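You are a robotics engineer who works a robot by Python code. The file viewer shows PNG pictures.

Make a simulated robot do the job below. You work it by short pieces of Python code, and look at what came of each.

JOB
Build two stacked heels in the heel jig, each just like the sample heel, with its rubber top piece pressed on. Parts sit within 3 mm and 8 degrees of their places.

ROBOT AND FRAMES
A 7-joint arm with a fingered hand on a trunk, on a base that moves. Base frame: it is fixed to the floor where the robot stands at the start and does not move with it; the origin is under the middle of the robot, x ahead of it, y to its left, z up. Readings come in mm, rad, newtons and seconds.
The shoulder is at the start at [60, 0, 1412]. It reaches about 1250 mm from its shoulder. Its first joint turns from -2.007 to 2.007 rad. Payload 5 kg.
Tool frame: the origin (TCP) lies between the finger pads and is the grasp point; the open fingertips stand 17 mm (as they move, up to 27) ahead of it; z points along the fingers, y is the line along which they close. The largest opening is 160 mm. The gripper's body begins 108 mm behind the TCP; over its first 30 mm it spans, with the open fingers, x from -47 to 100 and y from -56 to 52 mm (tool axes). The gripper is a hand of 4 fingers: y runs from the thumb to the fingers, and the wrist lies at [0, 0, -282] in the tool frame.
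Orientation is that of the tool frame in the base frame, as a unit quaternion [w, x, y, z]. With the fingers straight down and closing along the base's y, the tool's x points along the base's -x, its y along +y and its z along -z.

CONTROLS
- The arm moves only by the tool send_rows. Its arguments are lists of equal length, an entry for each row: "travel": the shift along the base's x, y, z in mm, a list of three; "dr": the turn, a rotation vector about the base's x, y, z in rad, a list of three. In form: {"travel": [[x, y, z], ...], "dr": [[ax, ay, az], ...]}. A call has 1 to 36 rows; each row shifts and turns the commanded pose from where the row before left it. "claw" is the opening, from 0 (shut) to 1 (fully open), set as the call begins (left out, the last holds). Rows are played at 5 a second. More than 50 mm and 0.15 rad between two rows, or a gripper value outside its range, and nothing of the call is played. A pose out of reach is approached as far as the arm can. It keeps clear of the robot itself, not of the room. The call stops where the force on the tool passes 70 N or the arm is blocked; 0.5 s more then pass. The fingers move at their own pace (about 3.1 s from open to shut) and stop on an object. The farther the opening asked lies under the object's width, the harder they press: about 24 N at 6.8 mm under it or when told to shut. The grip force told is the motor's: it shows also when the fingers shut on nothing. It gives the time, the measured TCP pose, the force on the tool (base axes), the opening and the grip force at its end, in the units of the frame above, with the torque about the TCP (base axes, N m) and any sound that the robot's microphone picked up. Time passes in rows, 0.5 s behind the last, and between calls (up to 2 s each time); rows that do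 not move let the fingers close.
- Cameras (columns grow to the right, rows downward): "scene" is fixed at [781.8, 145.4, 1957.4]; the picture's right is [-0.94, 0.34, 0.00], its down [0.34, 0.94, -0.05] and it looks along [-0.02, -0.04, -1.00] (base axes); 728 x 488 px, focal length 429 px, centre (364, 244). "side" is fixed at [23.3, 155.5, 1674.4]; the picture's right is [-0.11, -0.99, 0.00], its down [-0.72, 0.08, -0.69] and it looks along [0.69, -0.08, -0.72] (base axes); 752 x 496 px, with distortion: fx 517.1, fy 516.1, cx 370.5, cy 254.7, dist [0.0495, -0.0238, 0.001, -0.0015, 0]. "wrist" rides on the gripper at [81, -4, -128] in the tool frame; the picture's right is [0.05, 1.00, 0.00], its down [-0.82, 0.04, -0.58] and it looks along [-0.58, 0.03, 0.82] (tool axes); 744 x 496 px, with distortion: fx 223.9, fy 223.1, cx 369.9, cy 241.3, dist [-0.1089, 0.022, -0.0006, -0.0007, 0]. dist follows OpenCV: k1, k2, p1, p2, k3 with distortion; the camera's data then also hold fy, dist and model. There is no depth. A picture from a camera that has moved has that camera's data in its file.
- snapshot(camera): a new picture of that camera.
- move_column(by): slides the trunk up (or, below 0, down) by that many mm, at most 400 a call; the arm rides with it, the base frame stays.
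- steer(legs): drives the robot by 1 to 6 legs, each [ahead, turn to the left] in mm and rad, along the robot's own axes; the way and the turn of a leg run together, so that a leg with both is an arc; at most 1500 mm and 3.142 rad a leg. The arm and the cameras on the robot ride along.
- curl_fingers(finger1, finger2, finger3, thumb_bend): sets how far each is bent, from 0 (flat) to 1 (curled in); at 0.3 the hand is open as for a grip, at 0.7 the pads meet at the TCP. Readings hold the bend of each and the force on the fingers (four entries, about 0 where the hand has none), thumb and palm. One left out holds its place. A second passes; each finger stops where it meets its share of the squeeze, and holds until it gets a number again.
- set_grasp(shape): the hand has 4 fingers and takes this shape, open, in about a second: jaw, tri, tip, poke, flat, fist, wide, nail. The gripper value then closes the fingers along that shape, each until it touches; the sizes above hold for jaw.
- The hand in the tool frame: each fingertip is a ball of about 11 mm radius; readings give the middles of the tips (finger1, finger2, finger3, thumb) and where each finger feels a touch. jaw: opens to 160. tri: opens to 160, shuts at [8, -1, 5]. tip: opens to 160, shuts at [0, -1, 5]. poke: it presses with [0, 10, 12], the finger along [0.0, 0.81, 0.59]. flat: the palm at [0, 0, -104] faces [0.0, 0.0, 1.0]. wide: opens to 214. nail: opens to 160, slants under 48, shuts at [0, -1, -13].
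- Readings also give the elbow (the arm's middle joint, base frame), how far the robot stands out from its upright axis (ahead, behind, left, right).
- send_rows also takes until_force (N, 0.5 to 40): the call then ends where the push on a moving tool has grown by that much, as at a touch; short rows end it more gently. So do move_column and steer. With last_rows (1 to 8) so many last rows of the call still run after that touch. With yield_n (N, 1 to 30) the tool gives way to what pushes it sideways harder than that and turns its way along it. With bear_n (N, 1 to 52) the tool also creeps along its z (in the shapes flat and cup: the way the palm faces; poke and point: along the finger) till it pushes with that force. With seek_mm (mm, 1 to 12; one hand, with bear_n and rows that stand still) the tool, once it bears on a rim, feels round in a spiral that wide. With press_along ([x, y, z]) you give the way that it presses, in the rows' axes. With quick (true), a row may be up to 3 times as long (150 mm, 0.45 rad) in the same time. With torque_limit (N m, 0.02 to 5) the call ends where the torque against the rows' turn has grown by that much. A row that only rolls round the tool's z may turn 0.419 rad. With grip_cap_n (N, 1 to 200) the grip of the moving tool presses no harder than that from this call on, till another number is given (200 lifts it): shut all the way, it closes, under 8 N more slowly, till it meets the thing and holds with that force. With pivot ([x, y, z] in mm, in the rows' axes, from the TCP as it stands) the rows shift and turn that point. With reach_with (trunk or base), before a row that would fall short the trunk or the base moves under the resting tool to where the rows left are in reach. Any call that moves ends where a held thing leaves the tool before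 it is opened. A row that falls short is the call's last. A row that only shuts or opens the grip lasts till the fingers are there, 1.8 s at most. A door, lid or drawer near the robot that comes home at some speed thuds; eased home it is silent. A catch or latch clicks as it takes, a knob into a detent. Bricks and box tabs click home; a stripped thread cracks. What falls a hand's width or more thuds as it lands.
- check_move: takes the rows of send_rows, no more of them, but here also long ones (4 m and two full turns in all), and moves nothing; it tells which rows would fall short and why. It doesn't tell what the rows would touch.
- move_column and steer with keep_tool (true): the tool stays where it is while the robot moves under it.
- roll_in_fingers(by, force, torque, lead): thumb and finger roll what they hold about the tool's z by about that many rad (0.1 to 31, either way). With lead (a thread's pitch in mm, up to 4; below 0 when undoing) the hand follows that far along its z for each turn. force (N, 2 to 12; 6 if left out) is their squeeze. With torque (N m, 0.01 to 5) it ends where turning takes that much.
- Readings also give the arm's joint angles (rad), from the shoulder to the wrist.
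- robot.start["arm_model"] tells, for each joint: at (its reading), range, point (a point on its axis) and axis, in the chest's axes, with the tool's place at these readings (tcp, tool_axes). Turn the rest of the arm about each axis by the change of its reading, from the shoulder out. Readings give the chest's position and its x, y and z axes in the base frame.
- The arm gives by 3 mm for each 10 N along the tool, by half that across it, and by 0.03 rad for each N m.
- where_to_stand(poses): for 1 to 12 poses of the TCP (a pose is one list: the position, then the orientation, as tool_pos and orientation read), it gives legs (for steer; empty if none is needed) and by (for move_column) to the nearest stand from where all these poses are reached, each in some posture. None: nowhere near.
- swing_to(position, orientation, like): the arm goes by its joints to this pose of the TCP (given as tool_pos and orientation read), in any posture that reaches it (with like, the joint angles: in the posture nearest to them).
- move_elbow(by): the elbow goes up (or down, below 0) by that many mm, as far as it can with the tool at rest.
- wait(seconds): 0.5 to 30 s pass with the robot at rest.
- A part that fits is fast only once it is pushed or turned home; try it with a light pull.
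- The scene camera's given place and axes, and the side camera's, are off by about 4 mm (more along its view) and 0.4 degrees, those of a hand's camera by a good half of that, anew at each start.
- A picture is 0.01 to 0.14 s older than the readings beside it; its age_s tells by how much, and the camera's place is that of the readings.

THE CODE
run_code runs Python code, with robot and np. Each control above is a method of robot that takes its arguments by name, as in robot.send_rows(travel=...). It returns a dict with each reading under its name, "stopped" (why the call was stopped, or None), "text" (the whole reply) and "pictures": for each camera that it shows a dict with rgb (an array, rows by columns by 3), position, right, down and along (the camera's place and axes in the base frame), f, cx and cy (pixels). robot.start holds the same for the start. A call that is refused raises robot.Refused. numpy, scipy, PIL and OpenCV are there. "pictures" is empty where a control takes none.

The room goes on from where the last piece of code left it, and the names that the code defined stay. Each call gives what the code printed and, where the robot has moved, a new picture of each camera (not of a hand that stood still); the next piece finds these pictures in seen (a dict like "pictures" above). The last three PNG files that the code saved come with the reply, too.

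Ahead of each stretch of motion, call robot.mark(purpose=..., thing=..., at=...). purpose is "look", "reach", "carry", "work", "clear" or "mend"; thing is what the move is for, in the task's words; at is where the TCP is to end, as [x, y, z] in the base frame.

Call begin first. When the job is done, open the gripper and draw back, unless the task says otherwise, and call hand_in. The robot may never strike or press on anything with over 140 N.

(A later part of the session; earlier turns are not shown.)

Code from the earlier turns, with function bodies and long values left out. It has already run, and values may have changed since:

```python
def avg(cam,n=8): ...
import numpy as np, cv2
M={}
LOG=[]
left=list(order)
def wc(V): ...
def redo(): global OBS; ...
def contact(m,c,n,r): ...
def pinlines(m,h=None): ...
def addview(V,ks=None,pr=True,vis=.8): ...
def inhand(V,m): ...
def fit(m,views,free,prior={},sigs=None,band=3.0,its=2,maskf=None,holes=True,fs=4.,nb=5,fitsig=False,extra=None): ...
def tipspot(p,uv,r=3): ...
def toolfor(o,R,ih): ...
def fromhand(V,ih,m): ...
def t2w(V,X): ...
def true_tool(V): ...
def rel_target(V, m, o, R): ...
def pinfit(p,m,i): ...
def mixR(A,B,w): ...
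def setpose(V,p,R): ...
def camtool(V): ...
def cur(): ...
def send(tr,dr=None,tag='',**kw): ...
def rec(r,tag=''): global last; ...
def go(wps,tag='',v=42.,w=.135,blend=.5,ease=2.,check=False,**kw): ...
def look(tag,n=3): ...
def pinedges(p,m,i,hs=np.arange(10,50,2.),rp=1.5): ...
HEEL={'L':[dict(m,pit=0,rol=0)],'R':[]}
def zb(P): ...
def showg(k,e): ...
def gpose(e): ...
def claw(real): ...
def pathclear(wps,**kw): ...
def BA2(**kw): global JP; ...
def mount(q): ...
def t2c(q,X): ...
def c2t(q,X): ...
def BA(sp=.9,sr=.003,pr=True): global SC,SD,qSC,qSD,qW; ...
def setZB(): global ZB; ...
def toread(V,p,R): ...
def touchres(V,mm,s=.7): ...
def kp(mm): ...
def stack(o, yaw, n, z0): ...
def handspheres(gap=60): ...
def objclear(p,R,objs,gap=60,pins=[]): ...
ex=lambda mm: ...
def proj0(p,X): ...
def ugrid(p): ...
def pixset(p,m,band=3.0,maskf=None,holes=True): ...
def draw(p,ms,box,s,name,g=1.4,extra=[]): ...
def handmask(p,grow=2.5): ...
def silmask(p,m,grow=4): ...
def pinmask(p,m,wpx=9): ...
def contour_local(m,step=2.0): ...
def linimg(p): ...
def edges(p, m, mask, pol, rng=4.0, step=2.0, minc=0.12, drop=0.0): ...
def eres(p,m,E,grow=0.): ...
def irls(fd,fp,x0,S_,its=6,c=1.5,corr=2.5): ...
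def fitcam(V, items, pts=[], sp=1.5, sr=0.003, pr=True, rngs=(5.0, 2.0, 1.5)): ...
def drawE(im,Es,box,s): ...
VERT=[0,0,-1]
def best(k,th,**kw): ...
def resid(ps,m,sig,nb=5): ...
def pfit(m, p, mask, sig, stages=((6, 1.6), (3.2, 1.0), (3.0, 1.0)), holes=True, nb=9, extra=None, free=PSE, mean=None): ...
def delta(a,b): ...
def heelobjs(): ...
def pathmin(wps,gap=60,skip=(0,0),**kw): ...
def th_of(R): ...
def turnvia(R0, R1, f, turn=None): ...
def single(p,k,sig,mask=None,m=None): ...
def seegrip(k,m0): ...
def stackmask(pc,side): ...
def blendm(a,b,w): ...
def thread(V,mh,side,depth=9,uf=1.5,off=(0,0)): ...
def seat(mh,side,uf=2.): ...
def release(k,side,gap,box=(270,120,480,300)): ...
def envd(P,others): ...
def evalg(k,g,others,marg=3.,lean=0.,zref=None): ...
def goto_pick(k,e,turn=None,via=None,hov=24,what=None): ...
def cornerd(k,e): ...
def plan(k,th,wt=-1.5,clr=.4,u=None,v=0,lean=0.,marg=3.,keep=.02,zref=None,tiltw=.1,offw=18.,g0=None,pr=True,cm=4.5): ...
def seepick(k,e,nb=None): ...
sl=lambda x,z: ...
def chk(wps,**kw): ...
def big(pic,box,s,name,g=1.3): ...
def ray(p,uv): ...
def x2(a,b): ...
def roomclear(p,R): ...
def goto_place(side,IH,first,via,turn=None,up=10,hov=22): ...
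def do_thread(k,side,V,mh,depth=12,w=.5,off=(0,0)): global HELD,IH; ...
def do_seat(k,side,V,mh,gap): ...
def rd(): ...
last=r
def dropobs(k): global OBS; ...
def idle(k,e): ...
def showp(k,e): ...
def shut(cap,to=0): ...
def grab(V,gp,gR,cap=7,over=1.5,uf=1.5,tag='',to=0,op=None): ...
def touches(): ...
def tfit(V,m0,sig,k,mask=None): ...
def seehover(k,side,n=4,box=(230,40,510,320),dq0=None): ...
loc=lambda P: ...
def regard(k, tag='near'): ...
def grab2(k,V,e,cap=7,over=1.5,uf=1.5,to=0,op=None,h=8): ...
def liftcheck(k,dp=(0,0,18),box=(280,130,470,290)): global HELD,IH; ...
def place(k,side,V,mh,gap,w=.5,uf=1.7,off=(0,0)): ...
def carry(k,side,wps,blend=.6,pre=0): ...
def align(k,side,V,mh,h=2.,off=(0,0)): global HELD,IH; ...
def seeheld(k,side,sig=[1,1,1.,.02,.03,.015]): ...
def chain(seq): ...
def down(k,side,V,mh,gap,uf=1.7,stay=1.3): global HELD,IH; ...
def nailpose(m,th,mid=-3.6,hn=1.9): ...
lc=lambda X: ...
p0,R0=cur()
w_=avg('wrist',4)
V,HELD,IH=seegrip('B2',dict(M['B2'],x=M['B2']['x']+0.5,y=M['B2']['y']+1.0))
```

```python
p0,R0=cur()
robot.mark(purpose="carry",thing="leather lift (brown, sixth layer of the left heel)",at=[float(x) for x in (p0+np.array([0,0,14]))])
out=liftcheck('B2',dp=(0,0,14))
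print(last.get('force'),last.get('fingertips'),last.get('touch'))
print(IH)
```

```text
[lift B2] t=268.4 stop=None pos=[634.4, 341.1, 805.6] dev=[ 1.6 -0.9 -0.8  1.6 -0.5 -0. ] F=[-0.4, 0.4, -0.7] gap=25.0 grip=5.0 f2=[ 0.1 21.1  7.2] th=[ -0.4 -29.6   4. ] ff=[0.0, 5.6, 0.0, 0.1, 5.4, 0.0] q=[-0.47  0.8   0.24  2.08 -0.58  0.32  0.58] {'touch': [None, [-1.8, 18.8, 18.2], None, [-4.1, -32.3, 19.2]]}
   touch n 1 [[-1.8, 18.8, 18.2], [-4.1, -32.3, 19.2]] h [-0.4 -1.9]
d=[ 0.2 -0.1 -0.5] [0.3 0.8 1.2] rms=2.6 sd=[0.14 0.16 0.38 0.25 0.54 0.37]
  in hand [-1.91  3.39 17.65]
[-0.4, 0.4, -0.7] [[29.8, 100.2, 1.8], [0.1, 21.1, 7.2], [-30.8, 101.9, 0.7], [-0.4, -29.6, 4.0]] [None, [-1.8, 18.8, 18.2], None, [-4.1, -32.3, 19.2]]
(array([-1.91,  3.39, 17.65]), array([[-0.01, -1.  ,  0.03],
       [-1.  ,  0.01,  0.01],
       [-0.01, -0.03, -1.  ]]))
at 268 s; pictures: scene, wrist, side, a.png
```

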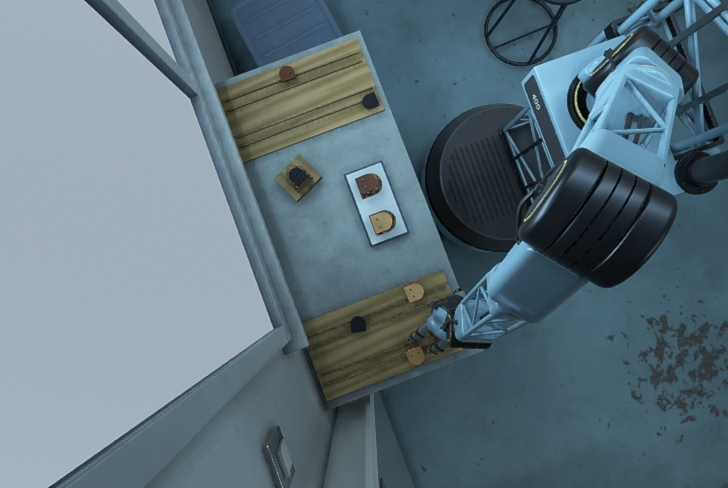

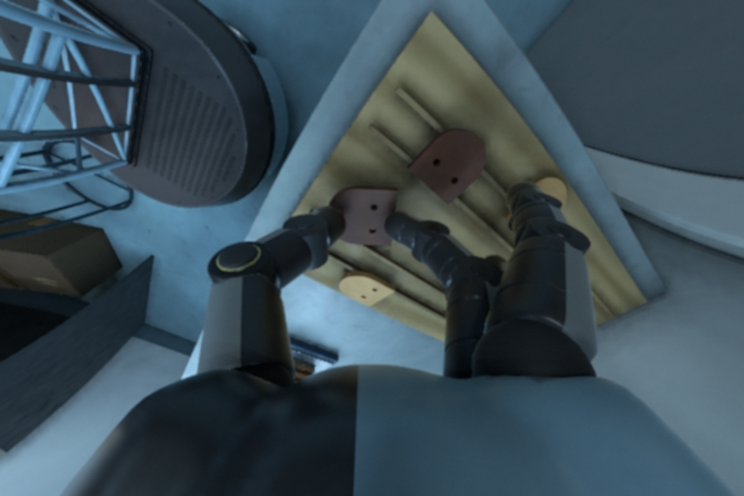

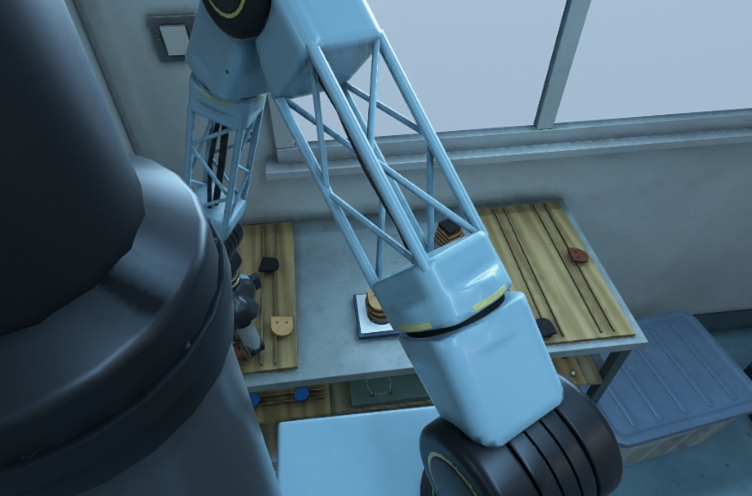

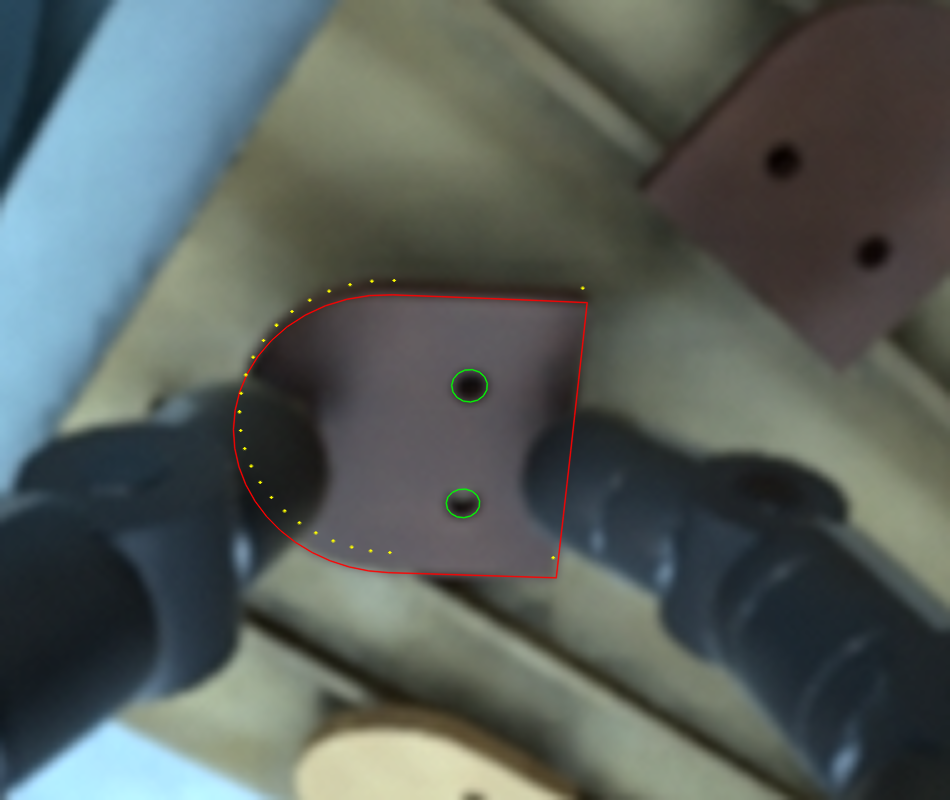

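```python
import cv2
wA=avg('wrist',8)
r=robot.wait(seconds=2.0); rec(r,'hold')
wB=avg('wrist',8)
def cen(p,u0,v0,rr=4):
    im=np.array(p['flt'] if 'flt' in p else p['rgb'],float).mean(2)
    sub=im[v0-rr-1:v0+rr+2,u0-rr-1:u0+rr+2]; bg=np.percentile(sub,70); w=np.clip(bg-sub-2,0,None)
    yy,xx=np.mgrid[v0-rr-1:v0+rr+2,u0-rr-1:u0+rr+2]
    return np.array([(w*xx).sum()/w.sum(),(w*yy).sum()/w.sum()])
for (u0,v0) in [(374,207),(372,230)]:
    print(cen(wA,u0,v0),cen(wB,u0,v0))
print(last.get('fingertips'),last.get('touch'))
big(wB,(280,140,480,290),6,'a.png',1.5)
```

```text
[hold] t=270.4 stop=None pos=[634.4, 341.1, 805.4] dev=0 F=[0.3, -1.3, -1.1] gap=25.0 grip=4.9 f2=[ 0.1 21.1  7.2] th=[ -0.4 -29.6   4. ] ff=[0.0, 5.6, 0.0, 0.1, 5.4, 0.0] q=[-0.47  0.8   0.24  2.08 -0.58  0.32  0.58] {'mean force': [0.14, 0.04, -0.16], 'touch': [None, [-1.4, 19.6, 18.2], None, [-3.9, -32.4, 18.6]]}
[373.65 206.95] [373.66 206.94]
[372.19 230.7 ] [372.2  230.72]
[[29.8, 100.2, 1.8], [0.1, 21.1, 7.2], [-29.0, 101.2, 1.4], [-0.4, -29.6, 4.0]] [None, [-1.4, 19.6, 18.2], None, [-3.9, -32.4, 18.6]]
at 270 s; pictures: scene, wrist, side, a.png
```

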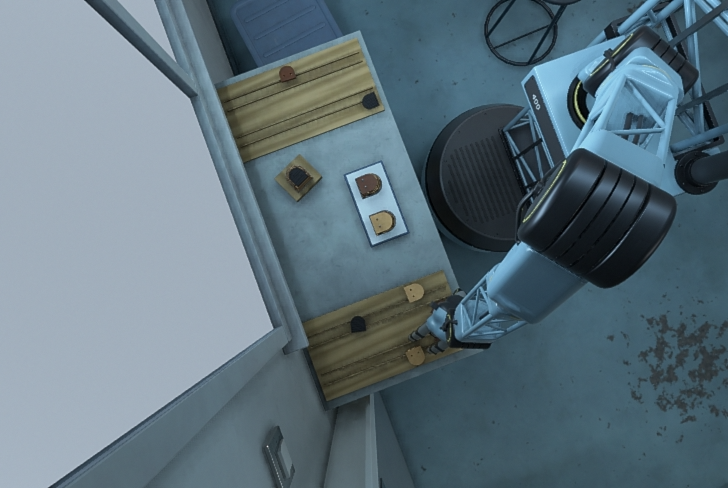

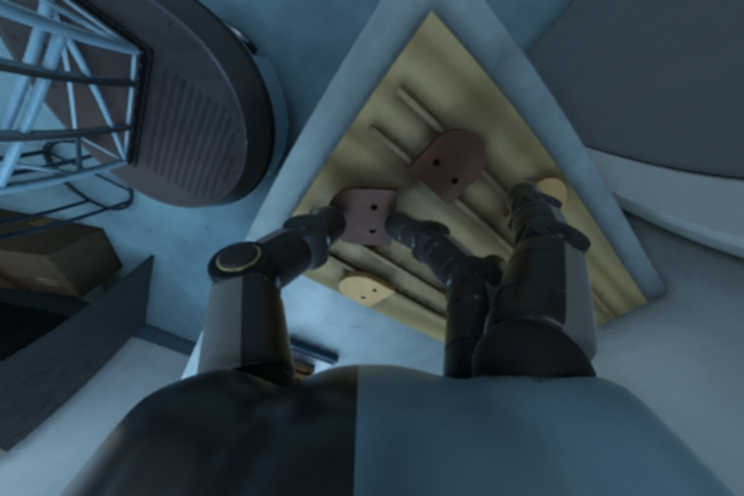

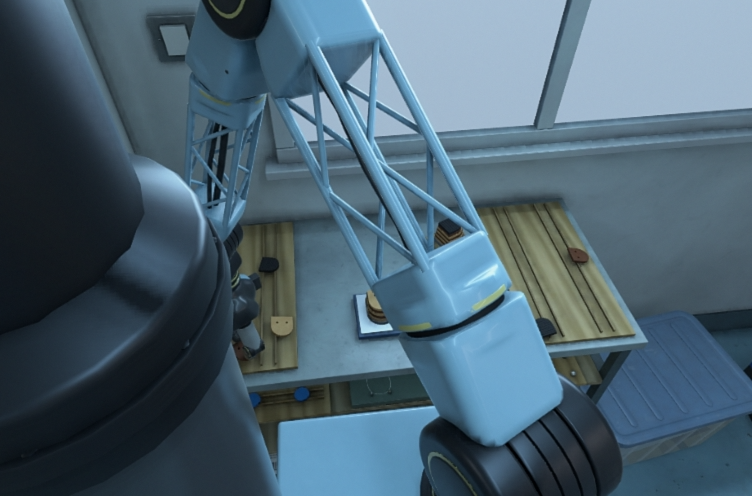

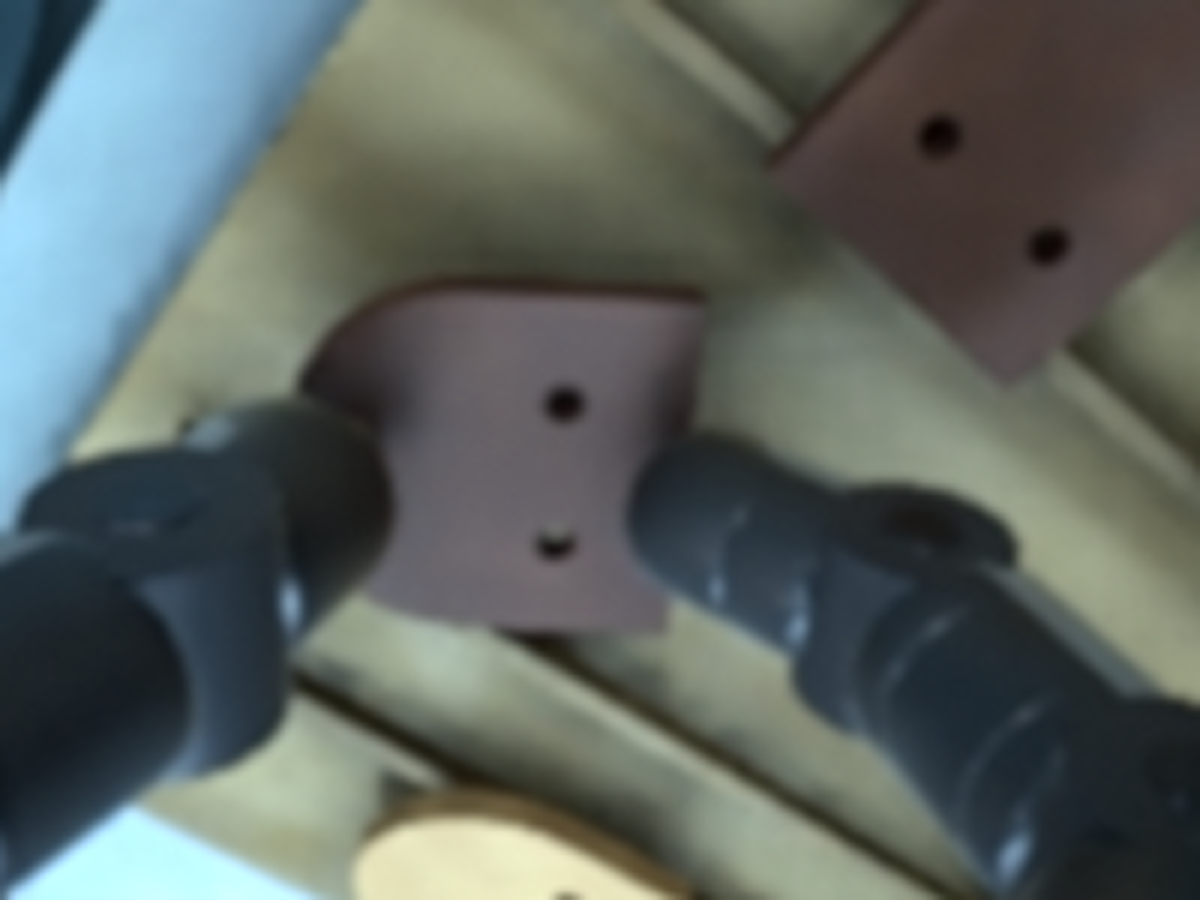

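```python
k='B2'; side='L'
p0,R0=cur()
wps,hp=goto_place(side,IH,first=[(2,-3,24)],via=[((668,235,872),0.5)],up=6)
print([ (np.round(w[0],1).tolist(), round(float(th_of(w[1])),3)) for w in wps])
print(chk(wps,blend=0.6))
print(pathmin(wps,gap=25,blend=0.6))
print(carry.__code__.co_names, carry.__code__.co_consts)
```

```text
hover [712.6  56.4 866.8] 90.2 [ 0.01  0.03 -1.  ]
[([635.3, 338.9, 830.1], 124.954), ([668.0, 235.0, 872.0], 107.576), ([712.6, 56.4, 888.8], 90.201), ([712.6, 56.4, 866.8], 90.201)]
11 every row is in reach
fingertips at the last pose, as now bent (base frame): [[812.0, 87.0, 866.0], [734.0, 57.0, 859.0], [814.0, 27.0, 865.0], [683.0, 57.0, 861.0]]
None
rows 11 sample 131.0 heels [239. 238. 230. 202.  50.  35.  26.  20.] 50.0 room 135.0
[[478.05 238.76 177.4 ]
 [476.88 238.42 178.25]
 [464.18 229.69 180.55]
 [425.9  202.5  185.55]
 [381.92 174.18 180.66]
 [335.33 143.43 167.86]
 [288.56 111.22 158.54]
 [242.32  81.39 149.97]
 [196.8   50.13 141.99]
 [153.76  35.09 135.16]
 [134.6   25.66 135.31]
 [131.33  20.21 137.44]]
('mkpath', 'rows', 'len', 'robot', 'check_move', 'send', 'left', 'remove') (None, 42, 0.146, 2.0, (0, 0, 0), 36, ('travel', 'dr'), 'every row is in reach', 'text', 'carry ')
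at 270 s; pictures: scene, wrist, side
```

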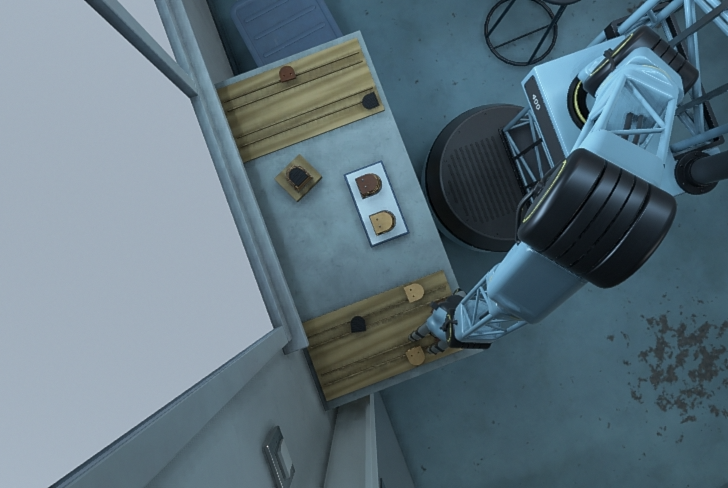

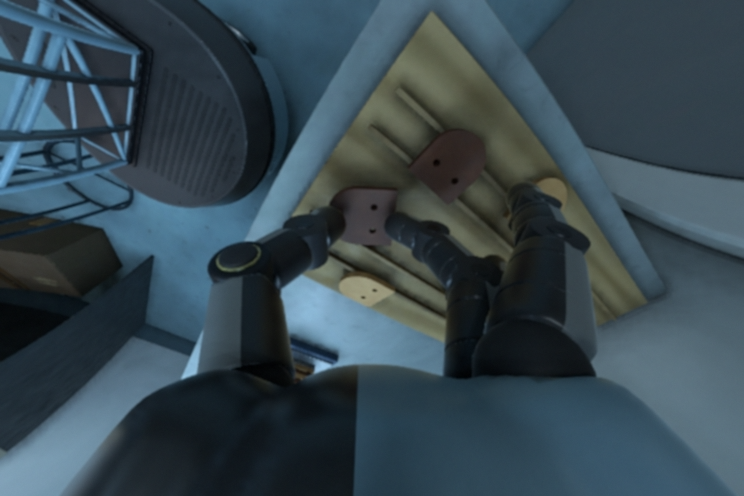

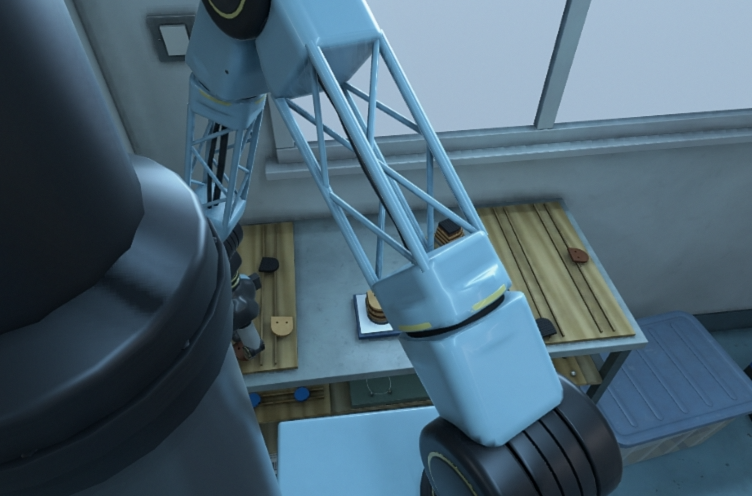

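```python
robot.mark(purpose="carry",thing="leather lift (brown, sixth layer of the left heel)",at=[float(x) for x in wps[-1][0]])
r=go(wps,'carry B2',v=27.,w=0.1,blend=0.6,ease=3.0)
left.remove('B2')
V,mh=seehover(k,side)
print(mh); print(fromhand(V,IH,HELD))
```

```text
[carry B2] t=274.2 stop=None pos=[712.2, 55.5, 863.5] dev=[-0.4 -0.9 -3.3  1.   2.8  2.3] F=[-0.2, -0.3, -0.5] gap=25.0 grip=5.3 f2=[ 0.1 21.1  7.2] th=[ -0.4 -29.6   4. ] ff=[0.0, 5.4, 0.0, 0.1, 5.2, 0.0] q=[ 0.13  0.65  0.26  2.2  -0.42  0.32  0.47] {'touch': [None, [-3.2, 18.7, 17.8], None, [-3.7, -32.5, 18.7]]}
dq [-0.27 -0.41 -0.34  0.65  0.04  1.61  0.15] +- [0.62 0.5  0.75 1.96 2.65 0.76] rms 0.48 [185]
   touch n 3 [[-2.1, 19.0, 18.1], [-3.9, -32.4, 18.8]] h [ 0.1 -1.1]
held d=[ 0.2 -0.1 -0.4] [-0.2  0.1  0.1] rms=5.3 sd=[0.05 0.12 0.25 0.11 0.36 0.32]
held x=715.9 y=54.4 z=847.1 W=46.9 L=50.7 a=15.8 t=5.9 yaw=-179.1 pit=0.0 rol=0.1 e=1.00 rms=5.3 [0.4 0.5]
{'x': np.float64(715.8659819208074), 'y': np.float64(54.361211647299235), 'z': np.float64(847.074340434778), 'yaw': np.float64(-3.1253841456541385), 'pit': np.float64(0.0002913653419746372), 'rol': np.float64(0.0009095793281042263), 'W': 46.949999999999996, 'L': 50.67, 'a': 15.8, 't': 5.9, 'e': 1, 'rms': 5.278342904219102, 'sigs': [0.4, 0.5], 'rh': 2.6, 'sd': array([0.05, 0.12, 0.25, 0.  , 0.01, 0.01])}
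{'x': np.float64(715.6593812692056), 'y': np.float64(54.483835574298354), 'z': np.float64(847.4330284295878), 'yaw': np.float64(-3.1217341517372486), 'pit': np.float64(-0.0008864865580449077), 'rol': np.float64(-0.0011390397648485262), 'W': 46.949999999999996, 'L': 50.67, 'a': 15.8, 't': 5.9, 'e': 1, 'rms': 2.592434456289502, 'sigs': [0.4, 0.5], 'rh': 2.6, 'sd': array([0.14, 0.16, 0.38, 0.  , 0.01, 0.01])}
at 274 s; pictures: scene, wrist, side, a.png
```

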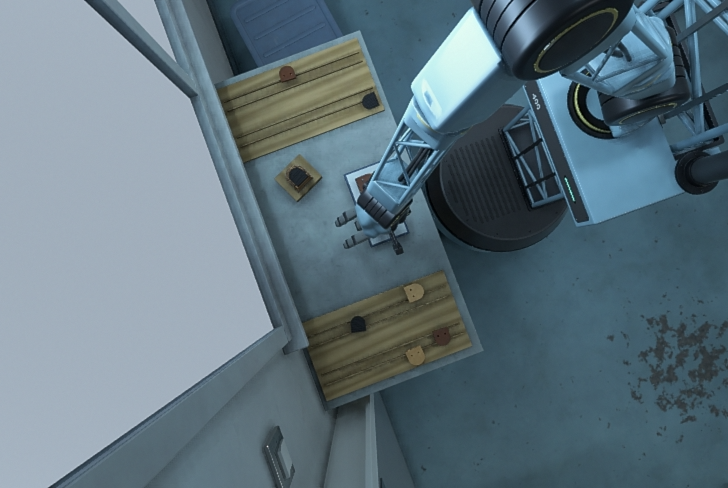

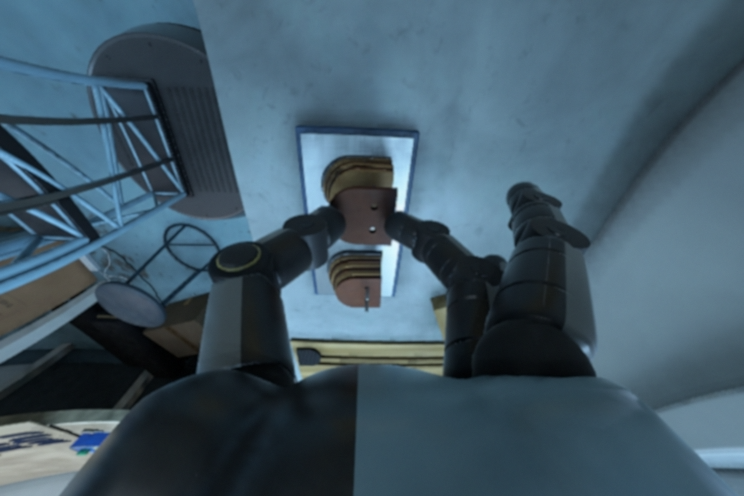

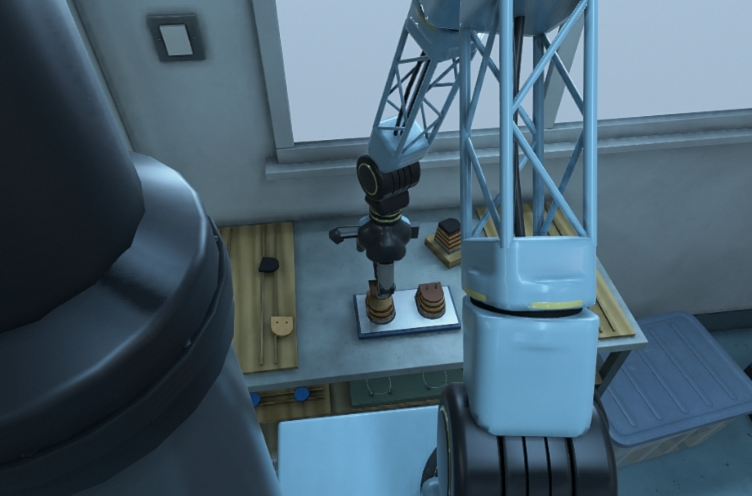

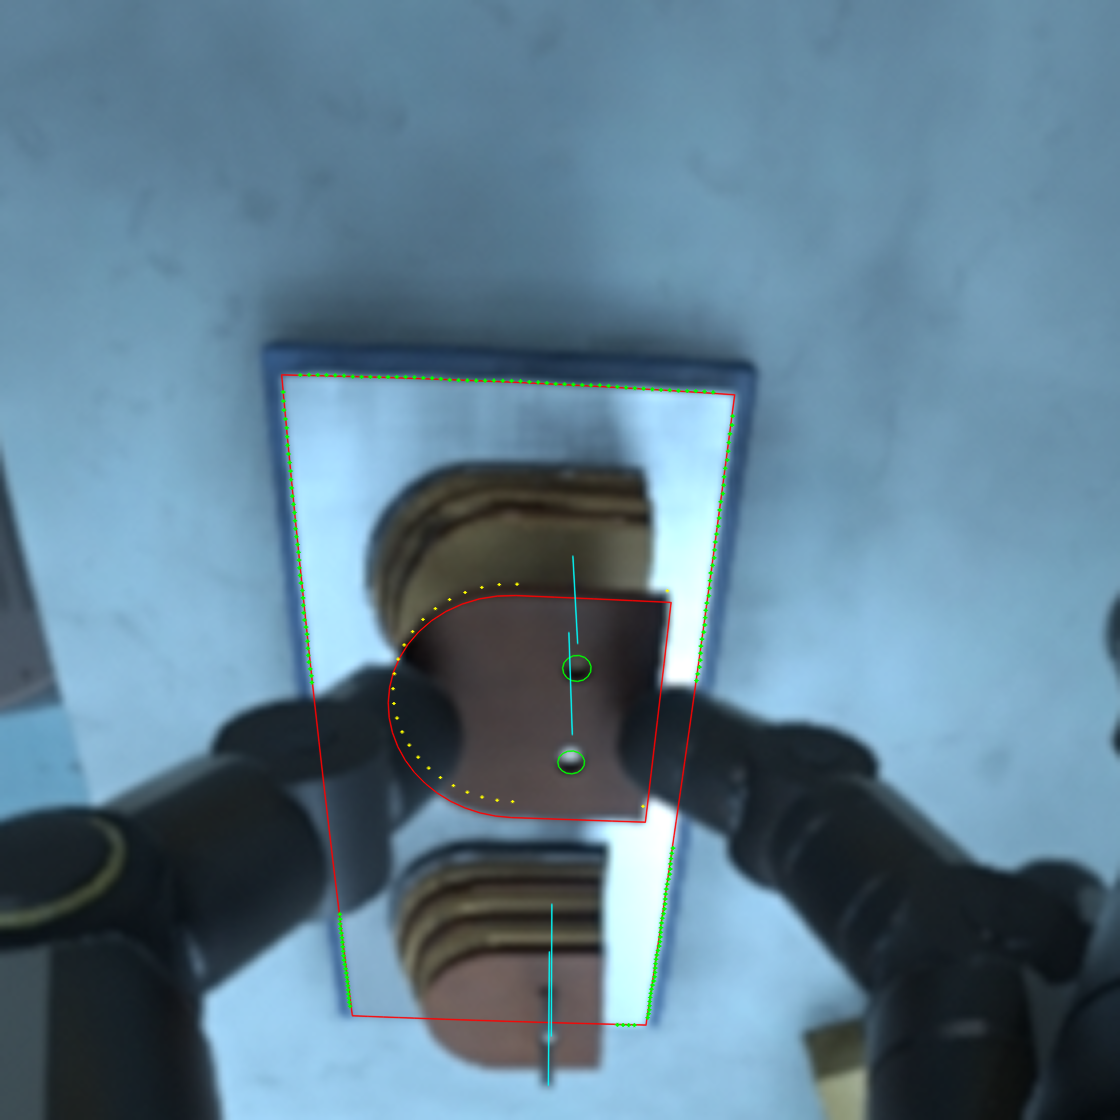

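```python
mh=blendm(fromhand(V,IH,HELD),mh,.6)
robot.mark(purpose="carry",thing="leather lift (brown, sixth layer of the left heel)",at=[712.7,56.0,836.5])
r=align(k,side,V,mh,h=1.5)
V,mh=seeheld(k,side,[.7,.7,.4,.02,.01,.01])
print(HEEL['L'][0]['x'],HEEL['L'][0]['y'],HEEL['L'][0]['z'])
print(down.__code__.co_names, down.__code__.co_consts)
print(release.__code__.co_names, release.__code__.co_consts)
```

```text
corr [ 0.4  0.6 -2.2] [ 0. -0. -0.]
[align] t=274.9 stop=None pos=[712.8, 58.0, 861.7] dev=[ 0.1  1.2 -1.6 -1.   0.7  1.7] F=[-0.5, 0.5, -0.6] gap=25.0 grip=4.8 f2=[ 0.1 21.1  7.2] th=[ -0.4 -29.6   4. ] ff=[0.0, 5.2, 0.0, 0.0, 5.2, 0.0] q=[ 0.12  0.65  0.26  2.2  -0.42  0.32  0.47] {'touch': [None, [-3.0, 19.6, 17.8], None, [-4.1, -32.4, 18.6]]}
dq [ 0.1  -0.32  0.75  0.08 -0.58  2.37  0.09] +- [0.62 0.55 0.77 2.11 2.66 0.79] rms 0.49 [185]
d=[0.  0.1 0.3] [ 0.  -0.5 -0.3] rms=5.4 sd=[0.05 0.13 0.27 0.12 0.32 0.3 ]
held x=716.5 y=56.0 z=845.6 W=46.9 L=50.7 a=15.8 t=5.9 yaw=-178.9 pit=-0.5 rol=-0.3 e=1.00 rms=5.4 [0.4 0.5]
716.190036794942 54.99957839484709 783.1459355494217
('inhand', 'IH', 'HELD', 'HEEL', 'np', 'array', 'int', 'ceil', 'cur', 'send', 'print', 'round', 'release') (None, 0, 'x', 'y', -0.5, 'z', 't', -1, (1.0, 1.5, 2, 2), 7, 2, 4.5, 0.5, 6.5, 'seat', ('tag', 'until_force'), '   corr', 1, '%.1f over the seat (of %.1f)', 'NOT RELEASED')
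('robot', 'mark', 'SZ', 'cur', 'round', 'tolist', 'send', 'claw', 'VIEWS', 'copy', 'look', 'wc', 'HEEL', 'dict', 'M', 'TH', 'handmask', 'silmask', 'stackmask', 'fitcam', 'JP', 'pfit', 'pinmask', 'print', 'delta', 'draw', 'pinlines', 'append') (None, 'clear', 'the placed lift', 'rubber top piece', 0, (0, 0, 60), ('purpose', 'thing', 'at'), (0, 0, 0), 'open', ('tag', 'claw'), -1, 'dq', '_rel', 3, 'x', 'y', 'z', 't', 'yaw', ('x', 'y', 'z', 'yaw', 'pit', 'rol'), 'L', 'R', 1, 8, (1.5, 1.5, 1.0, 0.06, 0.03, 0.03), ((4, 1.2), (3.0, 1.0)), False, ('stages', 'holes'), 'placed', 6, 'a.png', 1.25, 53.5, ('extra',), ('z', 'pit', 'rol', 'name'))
at 275 s; pictures: scene, wrist, side, a.png
```

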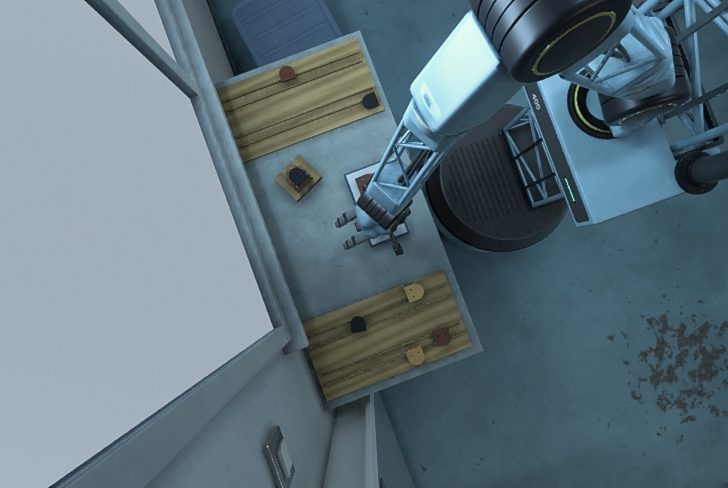

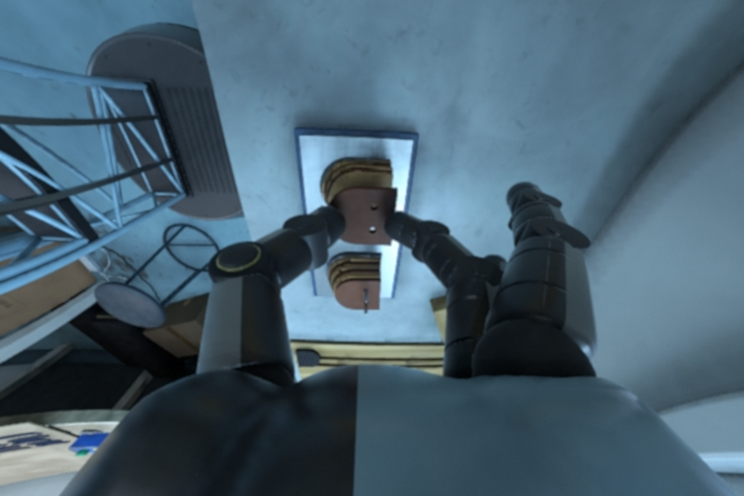

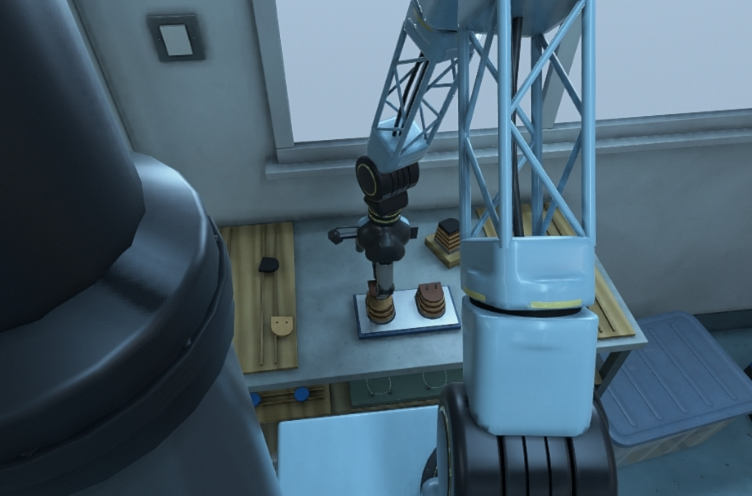

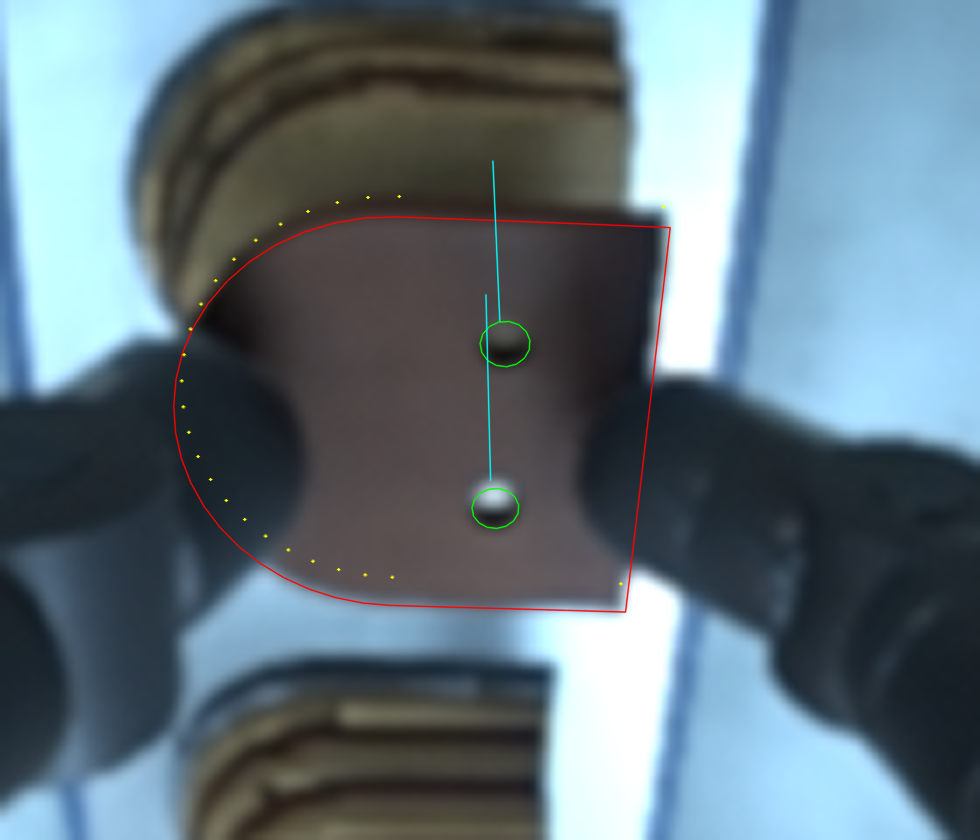

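```python
robot.mark(purpose="carry",thing="leather lift (brown, sixth layer of the left heel)",at=[712.5,57.0,837.0])
out=down(k,side,V,mh,42.)
print(len(HEEL['L']))
```

```text
[seat] t=277.2 stop=None pos=[710.5, 57.9, 838.3] dev=[-1.6  1.3  0.3  0.1  1.3  1.4] F=[0.2, 0.8, 0.3] gap=24.8 grip=4.8 f2=[ 0.1 21.1  7.2] th=[  0.1 -28.    3.6] ff=[0.0, 5.4, 0.0, 0.0, 5.2, 0.0] q=[ 0.09  0.7   0.22  2.2  -0.43  0.27  0.49] {'touch': [None, [-2.5, 19.0, 18.0], None, [-4.0, -32.1, 18.9]]}
   corr [-0.4 -1.  -0.5] 1.4 over the seat (of 25.7)
[open] t=278.3 stop=None pos=[710.5, 57.7, 838.4] dev=[-1.2  0.7  0.3  0.1 -1.9  0.9] F=[-0.2, 0.2, -0.1] gap=38.3 grip=0.1 f2=[-0.1 29.9  6.2] th=[ -1.1 -31.7   3.7] ff=[0.1, 0.0, 0.0, 0.0, 0.0, 0.0] q=[ 0.09  0.7   0.22  2.2  -0.43  0.27  0.49] {'mean force': [0.05, 0.08, -0.14]}
dq [ 0.59 -0.53  0.86  0.96 -0.2   2.26  0.1 ] +- [0.56 0.49 0.64 1.95 2.69 0.68] rms 0.57 [196]
placed d=[0.1 1.6 0.8] [-0.8 -0.8  1.5] rms=5.4 sd=[0.09 0.2  0.5  0.14 0.35 0.62]
7
at 278 s; pictures: scene, wrist, side, a.png
```

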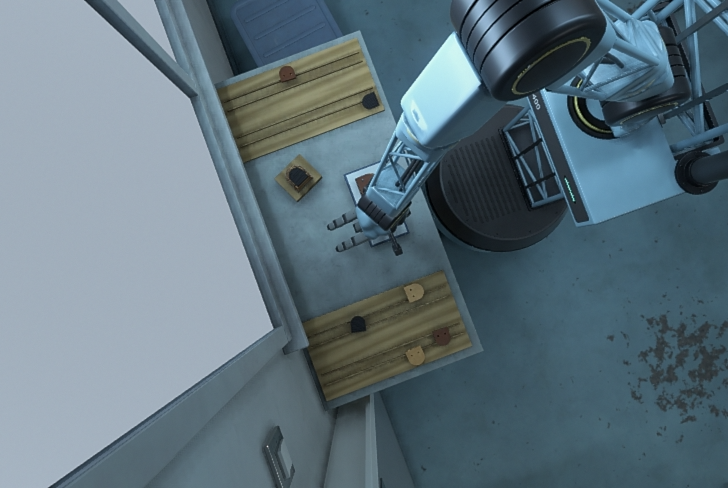

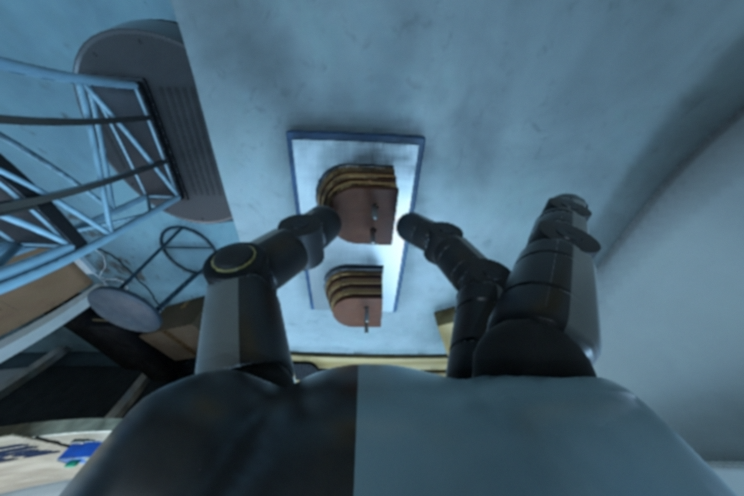

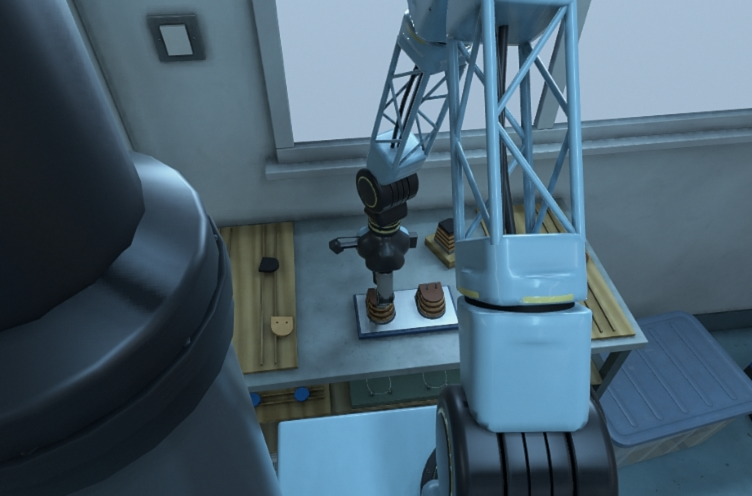

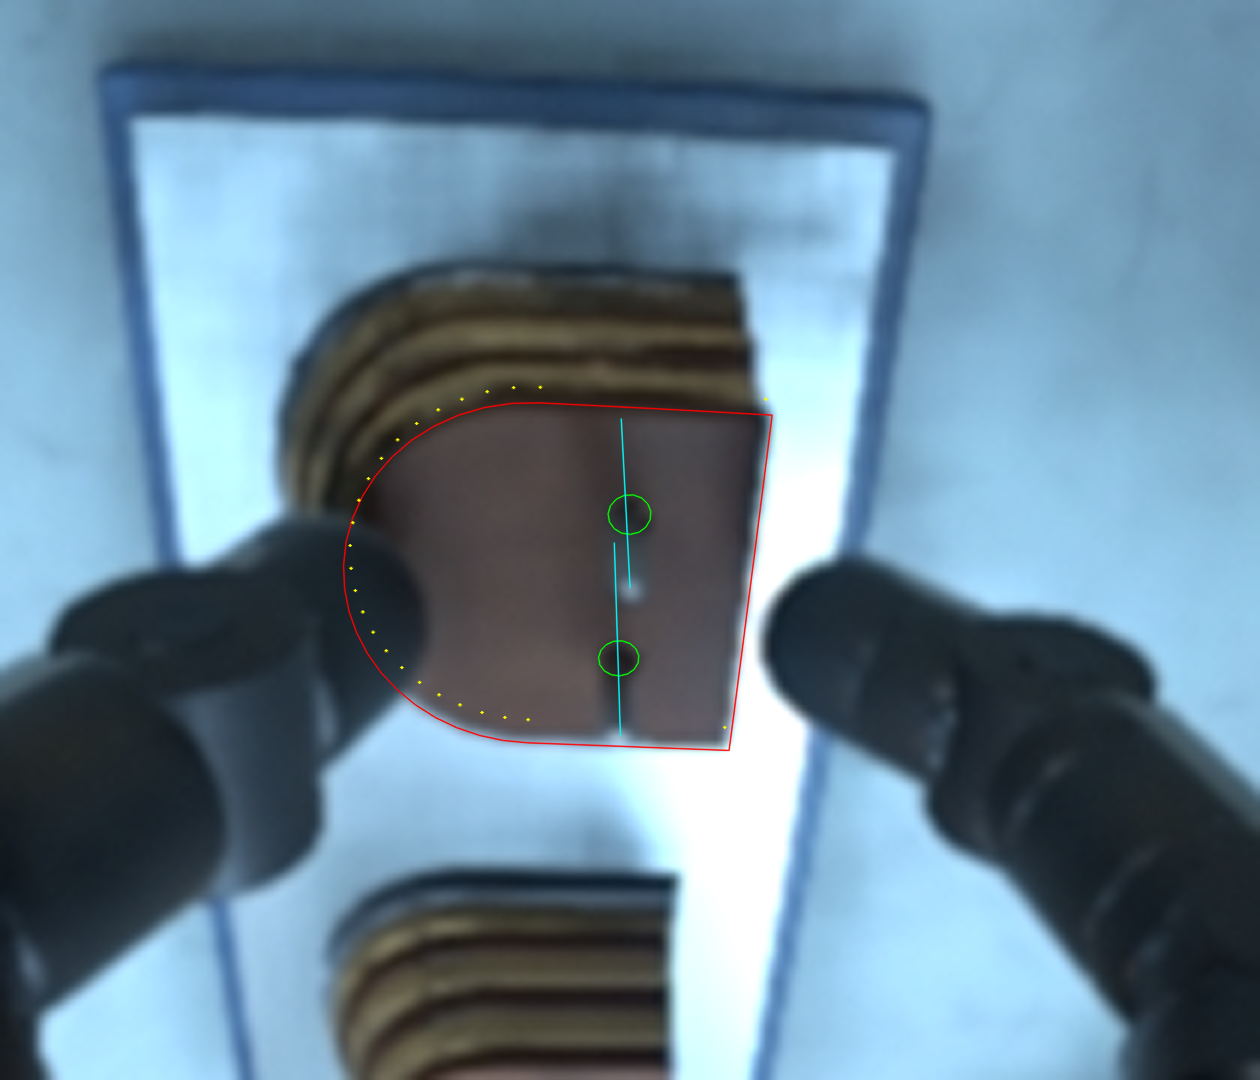

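```python
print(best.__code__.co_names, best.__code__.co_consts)
for k_,ths in (('T6',(91,181)),('T4',(-85,5,185,95))):
    for th_ in ths:
        try:
            e_=best(k_,th_,zref=VERT)
            print(k_,th_, {a:(np.round(b,2) if not isinstance(b,(dict,list,tuple)) else b) for a,b in e_.items()})
        except Exception as ex_: print(k_,th_,'err',ex_)
```

```text
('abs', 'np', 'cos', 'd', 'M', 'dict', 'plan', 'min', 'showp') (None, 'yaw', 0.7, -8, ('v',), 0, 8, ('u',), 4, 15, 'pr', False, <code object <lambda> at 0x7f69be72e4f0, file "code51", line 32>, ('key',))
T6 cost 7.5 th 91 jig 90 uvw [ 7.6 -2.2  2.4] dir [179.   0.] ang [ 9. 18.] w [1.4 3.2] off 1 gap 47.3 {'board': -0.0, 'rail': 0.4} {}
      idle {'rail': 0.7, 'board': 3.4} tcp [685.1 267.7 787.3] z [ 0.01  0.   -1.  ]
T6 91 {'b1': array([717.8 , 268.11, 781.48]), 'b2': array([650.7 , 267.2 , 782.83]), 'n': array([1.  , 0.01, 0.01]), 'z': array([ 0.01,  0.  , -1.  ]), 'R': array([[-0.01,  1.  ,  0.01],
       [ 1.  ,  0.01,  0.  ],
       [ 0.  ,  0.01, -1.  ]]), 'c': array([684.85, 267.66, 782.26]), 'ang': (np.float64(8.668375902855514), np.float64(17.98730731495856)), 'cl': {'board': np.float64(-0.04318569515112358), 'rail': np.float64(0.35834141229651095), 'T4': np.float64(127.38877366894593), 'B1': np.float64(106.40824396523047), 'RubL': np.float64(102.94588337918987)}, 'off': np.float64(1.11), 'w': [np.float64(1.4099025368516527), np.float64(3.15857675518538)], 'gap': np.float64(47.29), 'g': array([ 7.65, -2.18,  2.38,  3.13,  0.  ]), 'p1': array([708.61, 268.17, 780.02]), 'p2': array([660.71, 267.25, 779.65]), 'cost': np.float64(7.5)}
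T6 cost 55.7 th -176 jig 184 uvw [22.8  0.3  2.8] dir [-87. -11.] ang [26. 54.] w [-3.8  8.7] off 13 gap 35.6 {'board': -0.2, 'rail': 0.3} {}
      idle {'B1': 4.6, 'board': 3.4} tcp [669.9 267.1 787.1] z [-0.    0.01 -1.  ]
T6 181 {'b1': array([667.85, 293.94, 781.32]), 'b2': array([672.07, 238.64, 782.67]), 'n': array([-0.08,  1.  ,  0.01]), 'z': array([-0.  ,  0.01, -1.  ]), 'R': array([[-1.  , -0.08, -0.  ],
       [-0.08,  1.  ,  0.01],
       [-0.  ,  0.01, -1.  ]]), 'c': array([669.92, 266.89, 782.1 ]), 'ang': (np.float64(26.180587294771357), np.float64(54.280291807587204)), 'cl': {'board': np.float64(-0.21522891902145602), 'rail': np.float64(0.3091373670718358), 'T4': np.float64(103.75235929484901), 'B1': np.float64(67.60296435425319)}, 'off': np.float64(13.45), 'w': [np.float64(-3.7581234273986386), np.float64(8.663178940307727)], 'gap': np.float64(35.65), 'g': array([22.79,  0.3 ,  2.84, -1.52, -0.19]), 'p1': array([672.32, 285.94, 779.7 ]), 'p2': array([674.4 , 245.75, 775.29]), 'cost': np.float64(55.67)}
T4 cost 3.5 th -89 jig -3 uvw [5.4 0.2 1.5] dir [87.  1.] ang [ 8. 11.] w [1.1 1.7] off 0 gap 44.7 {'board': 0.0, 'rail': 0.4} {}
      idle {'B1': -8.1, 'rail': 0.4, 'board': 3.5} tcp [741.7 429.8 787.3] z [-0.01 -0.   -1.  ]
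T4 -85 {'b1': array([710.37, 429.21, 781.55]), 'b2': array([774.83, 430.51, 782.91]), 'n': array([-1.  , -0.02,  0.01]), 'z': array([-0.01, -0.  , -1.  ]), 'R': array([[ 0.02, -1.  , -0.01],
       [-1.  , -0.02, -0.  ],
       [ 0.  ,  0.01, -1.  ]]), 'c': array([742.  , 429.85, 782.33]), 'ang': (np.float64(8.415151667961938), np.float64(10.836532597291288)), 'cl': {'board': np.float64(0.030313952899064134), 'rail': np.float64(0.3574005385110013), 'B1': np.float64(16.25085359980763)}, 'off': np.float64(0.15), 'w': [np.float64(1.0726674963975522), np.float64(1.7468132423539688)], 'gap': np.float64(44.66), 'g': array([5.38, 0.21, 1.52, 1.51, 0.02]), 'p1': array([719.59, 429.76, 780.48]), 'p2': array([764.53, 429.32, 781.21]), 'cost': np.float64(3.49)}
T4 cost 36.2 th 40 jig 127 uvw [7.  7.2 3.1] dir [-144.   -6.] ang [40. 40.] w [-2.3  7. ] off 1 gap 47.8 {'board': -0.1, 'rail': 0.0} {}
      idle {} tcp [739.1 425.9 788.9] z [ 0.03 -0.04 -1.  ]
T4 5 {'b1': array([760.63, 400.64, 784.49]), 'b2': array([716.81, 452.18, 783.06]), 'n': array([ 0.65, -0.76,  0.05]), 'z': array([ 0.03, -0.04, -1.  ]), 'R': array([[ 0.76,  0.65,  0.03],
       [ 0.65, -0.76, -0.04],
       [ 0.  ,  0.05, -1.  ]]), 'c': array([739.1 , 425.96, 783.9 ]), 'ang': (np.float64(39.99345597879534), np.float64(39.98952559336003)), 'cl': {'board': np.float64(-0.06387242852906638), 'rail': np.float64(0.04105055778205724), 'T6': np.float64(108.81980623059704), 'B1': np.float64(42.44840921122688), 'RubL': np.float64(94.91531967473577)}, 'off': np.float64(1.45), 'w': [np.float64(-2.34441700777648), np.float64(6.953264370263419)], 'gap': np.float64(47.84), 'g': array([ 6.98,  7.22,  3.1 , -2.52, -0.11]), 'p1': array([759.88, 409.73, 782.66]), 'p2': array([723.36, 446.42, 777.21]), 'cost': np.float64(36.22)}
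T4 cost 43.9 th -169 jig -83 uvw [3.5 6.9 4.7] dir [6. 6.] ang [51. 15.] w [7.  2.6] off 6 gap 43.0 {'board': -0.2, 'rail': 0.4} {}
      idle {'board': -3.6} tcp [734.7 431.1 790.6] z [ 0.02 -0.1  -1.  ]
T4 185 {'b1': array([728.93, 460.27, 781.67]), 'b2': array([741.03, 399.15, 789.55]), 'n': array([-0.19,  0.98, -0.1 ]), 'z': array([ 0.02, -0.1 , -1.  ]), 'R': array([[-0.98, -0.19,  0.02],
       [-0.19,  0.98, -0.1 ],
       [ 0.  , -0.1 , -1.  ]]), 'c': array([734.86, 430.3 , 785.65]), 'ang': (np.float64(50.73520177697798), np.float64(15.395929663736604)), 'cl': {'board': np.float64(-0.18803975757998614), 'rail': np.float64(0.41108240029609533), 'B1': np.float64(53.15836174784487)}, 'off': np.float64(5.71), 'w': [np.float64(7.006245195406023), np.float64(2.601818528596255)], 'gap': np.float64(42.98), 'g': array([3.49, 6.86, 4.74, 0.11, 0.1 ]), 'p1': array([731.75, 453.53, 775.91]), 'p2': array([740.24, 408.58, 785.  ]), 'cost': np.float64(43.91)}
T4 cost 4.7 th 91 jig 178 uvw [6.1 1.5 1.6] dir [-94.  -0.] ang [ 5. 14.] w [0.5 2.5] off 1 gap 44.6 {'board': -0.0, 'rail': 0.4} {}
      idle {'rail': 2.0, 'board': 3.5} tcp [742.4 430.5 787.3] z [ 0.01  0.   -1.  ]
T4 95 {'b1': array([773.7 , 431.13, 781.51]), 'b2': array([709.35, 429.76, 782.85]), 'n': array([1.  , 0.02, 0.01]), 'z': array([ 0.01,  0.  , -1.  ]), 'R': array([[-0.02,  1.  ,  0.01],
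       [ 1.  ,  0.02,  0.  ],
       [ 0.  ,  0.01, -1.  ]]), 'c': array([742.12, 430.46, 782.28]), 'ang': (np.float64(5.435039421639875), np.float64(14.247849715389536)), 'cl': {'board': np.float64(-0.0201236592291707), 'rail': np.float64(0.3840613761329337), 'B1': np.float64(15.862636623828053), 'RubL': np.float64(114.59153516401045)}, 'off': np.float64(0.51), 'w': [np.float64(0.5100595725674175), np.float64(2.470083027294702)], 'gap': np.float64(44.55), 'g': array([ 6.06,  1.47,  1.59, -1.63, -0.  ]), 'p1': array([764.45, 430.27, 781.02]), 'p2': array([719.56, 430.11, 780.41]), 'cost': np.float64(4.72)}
at 278 s; pictures: none, as the robot has not moved
```

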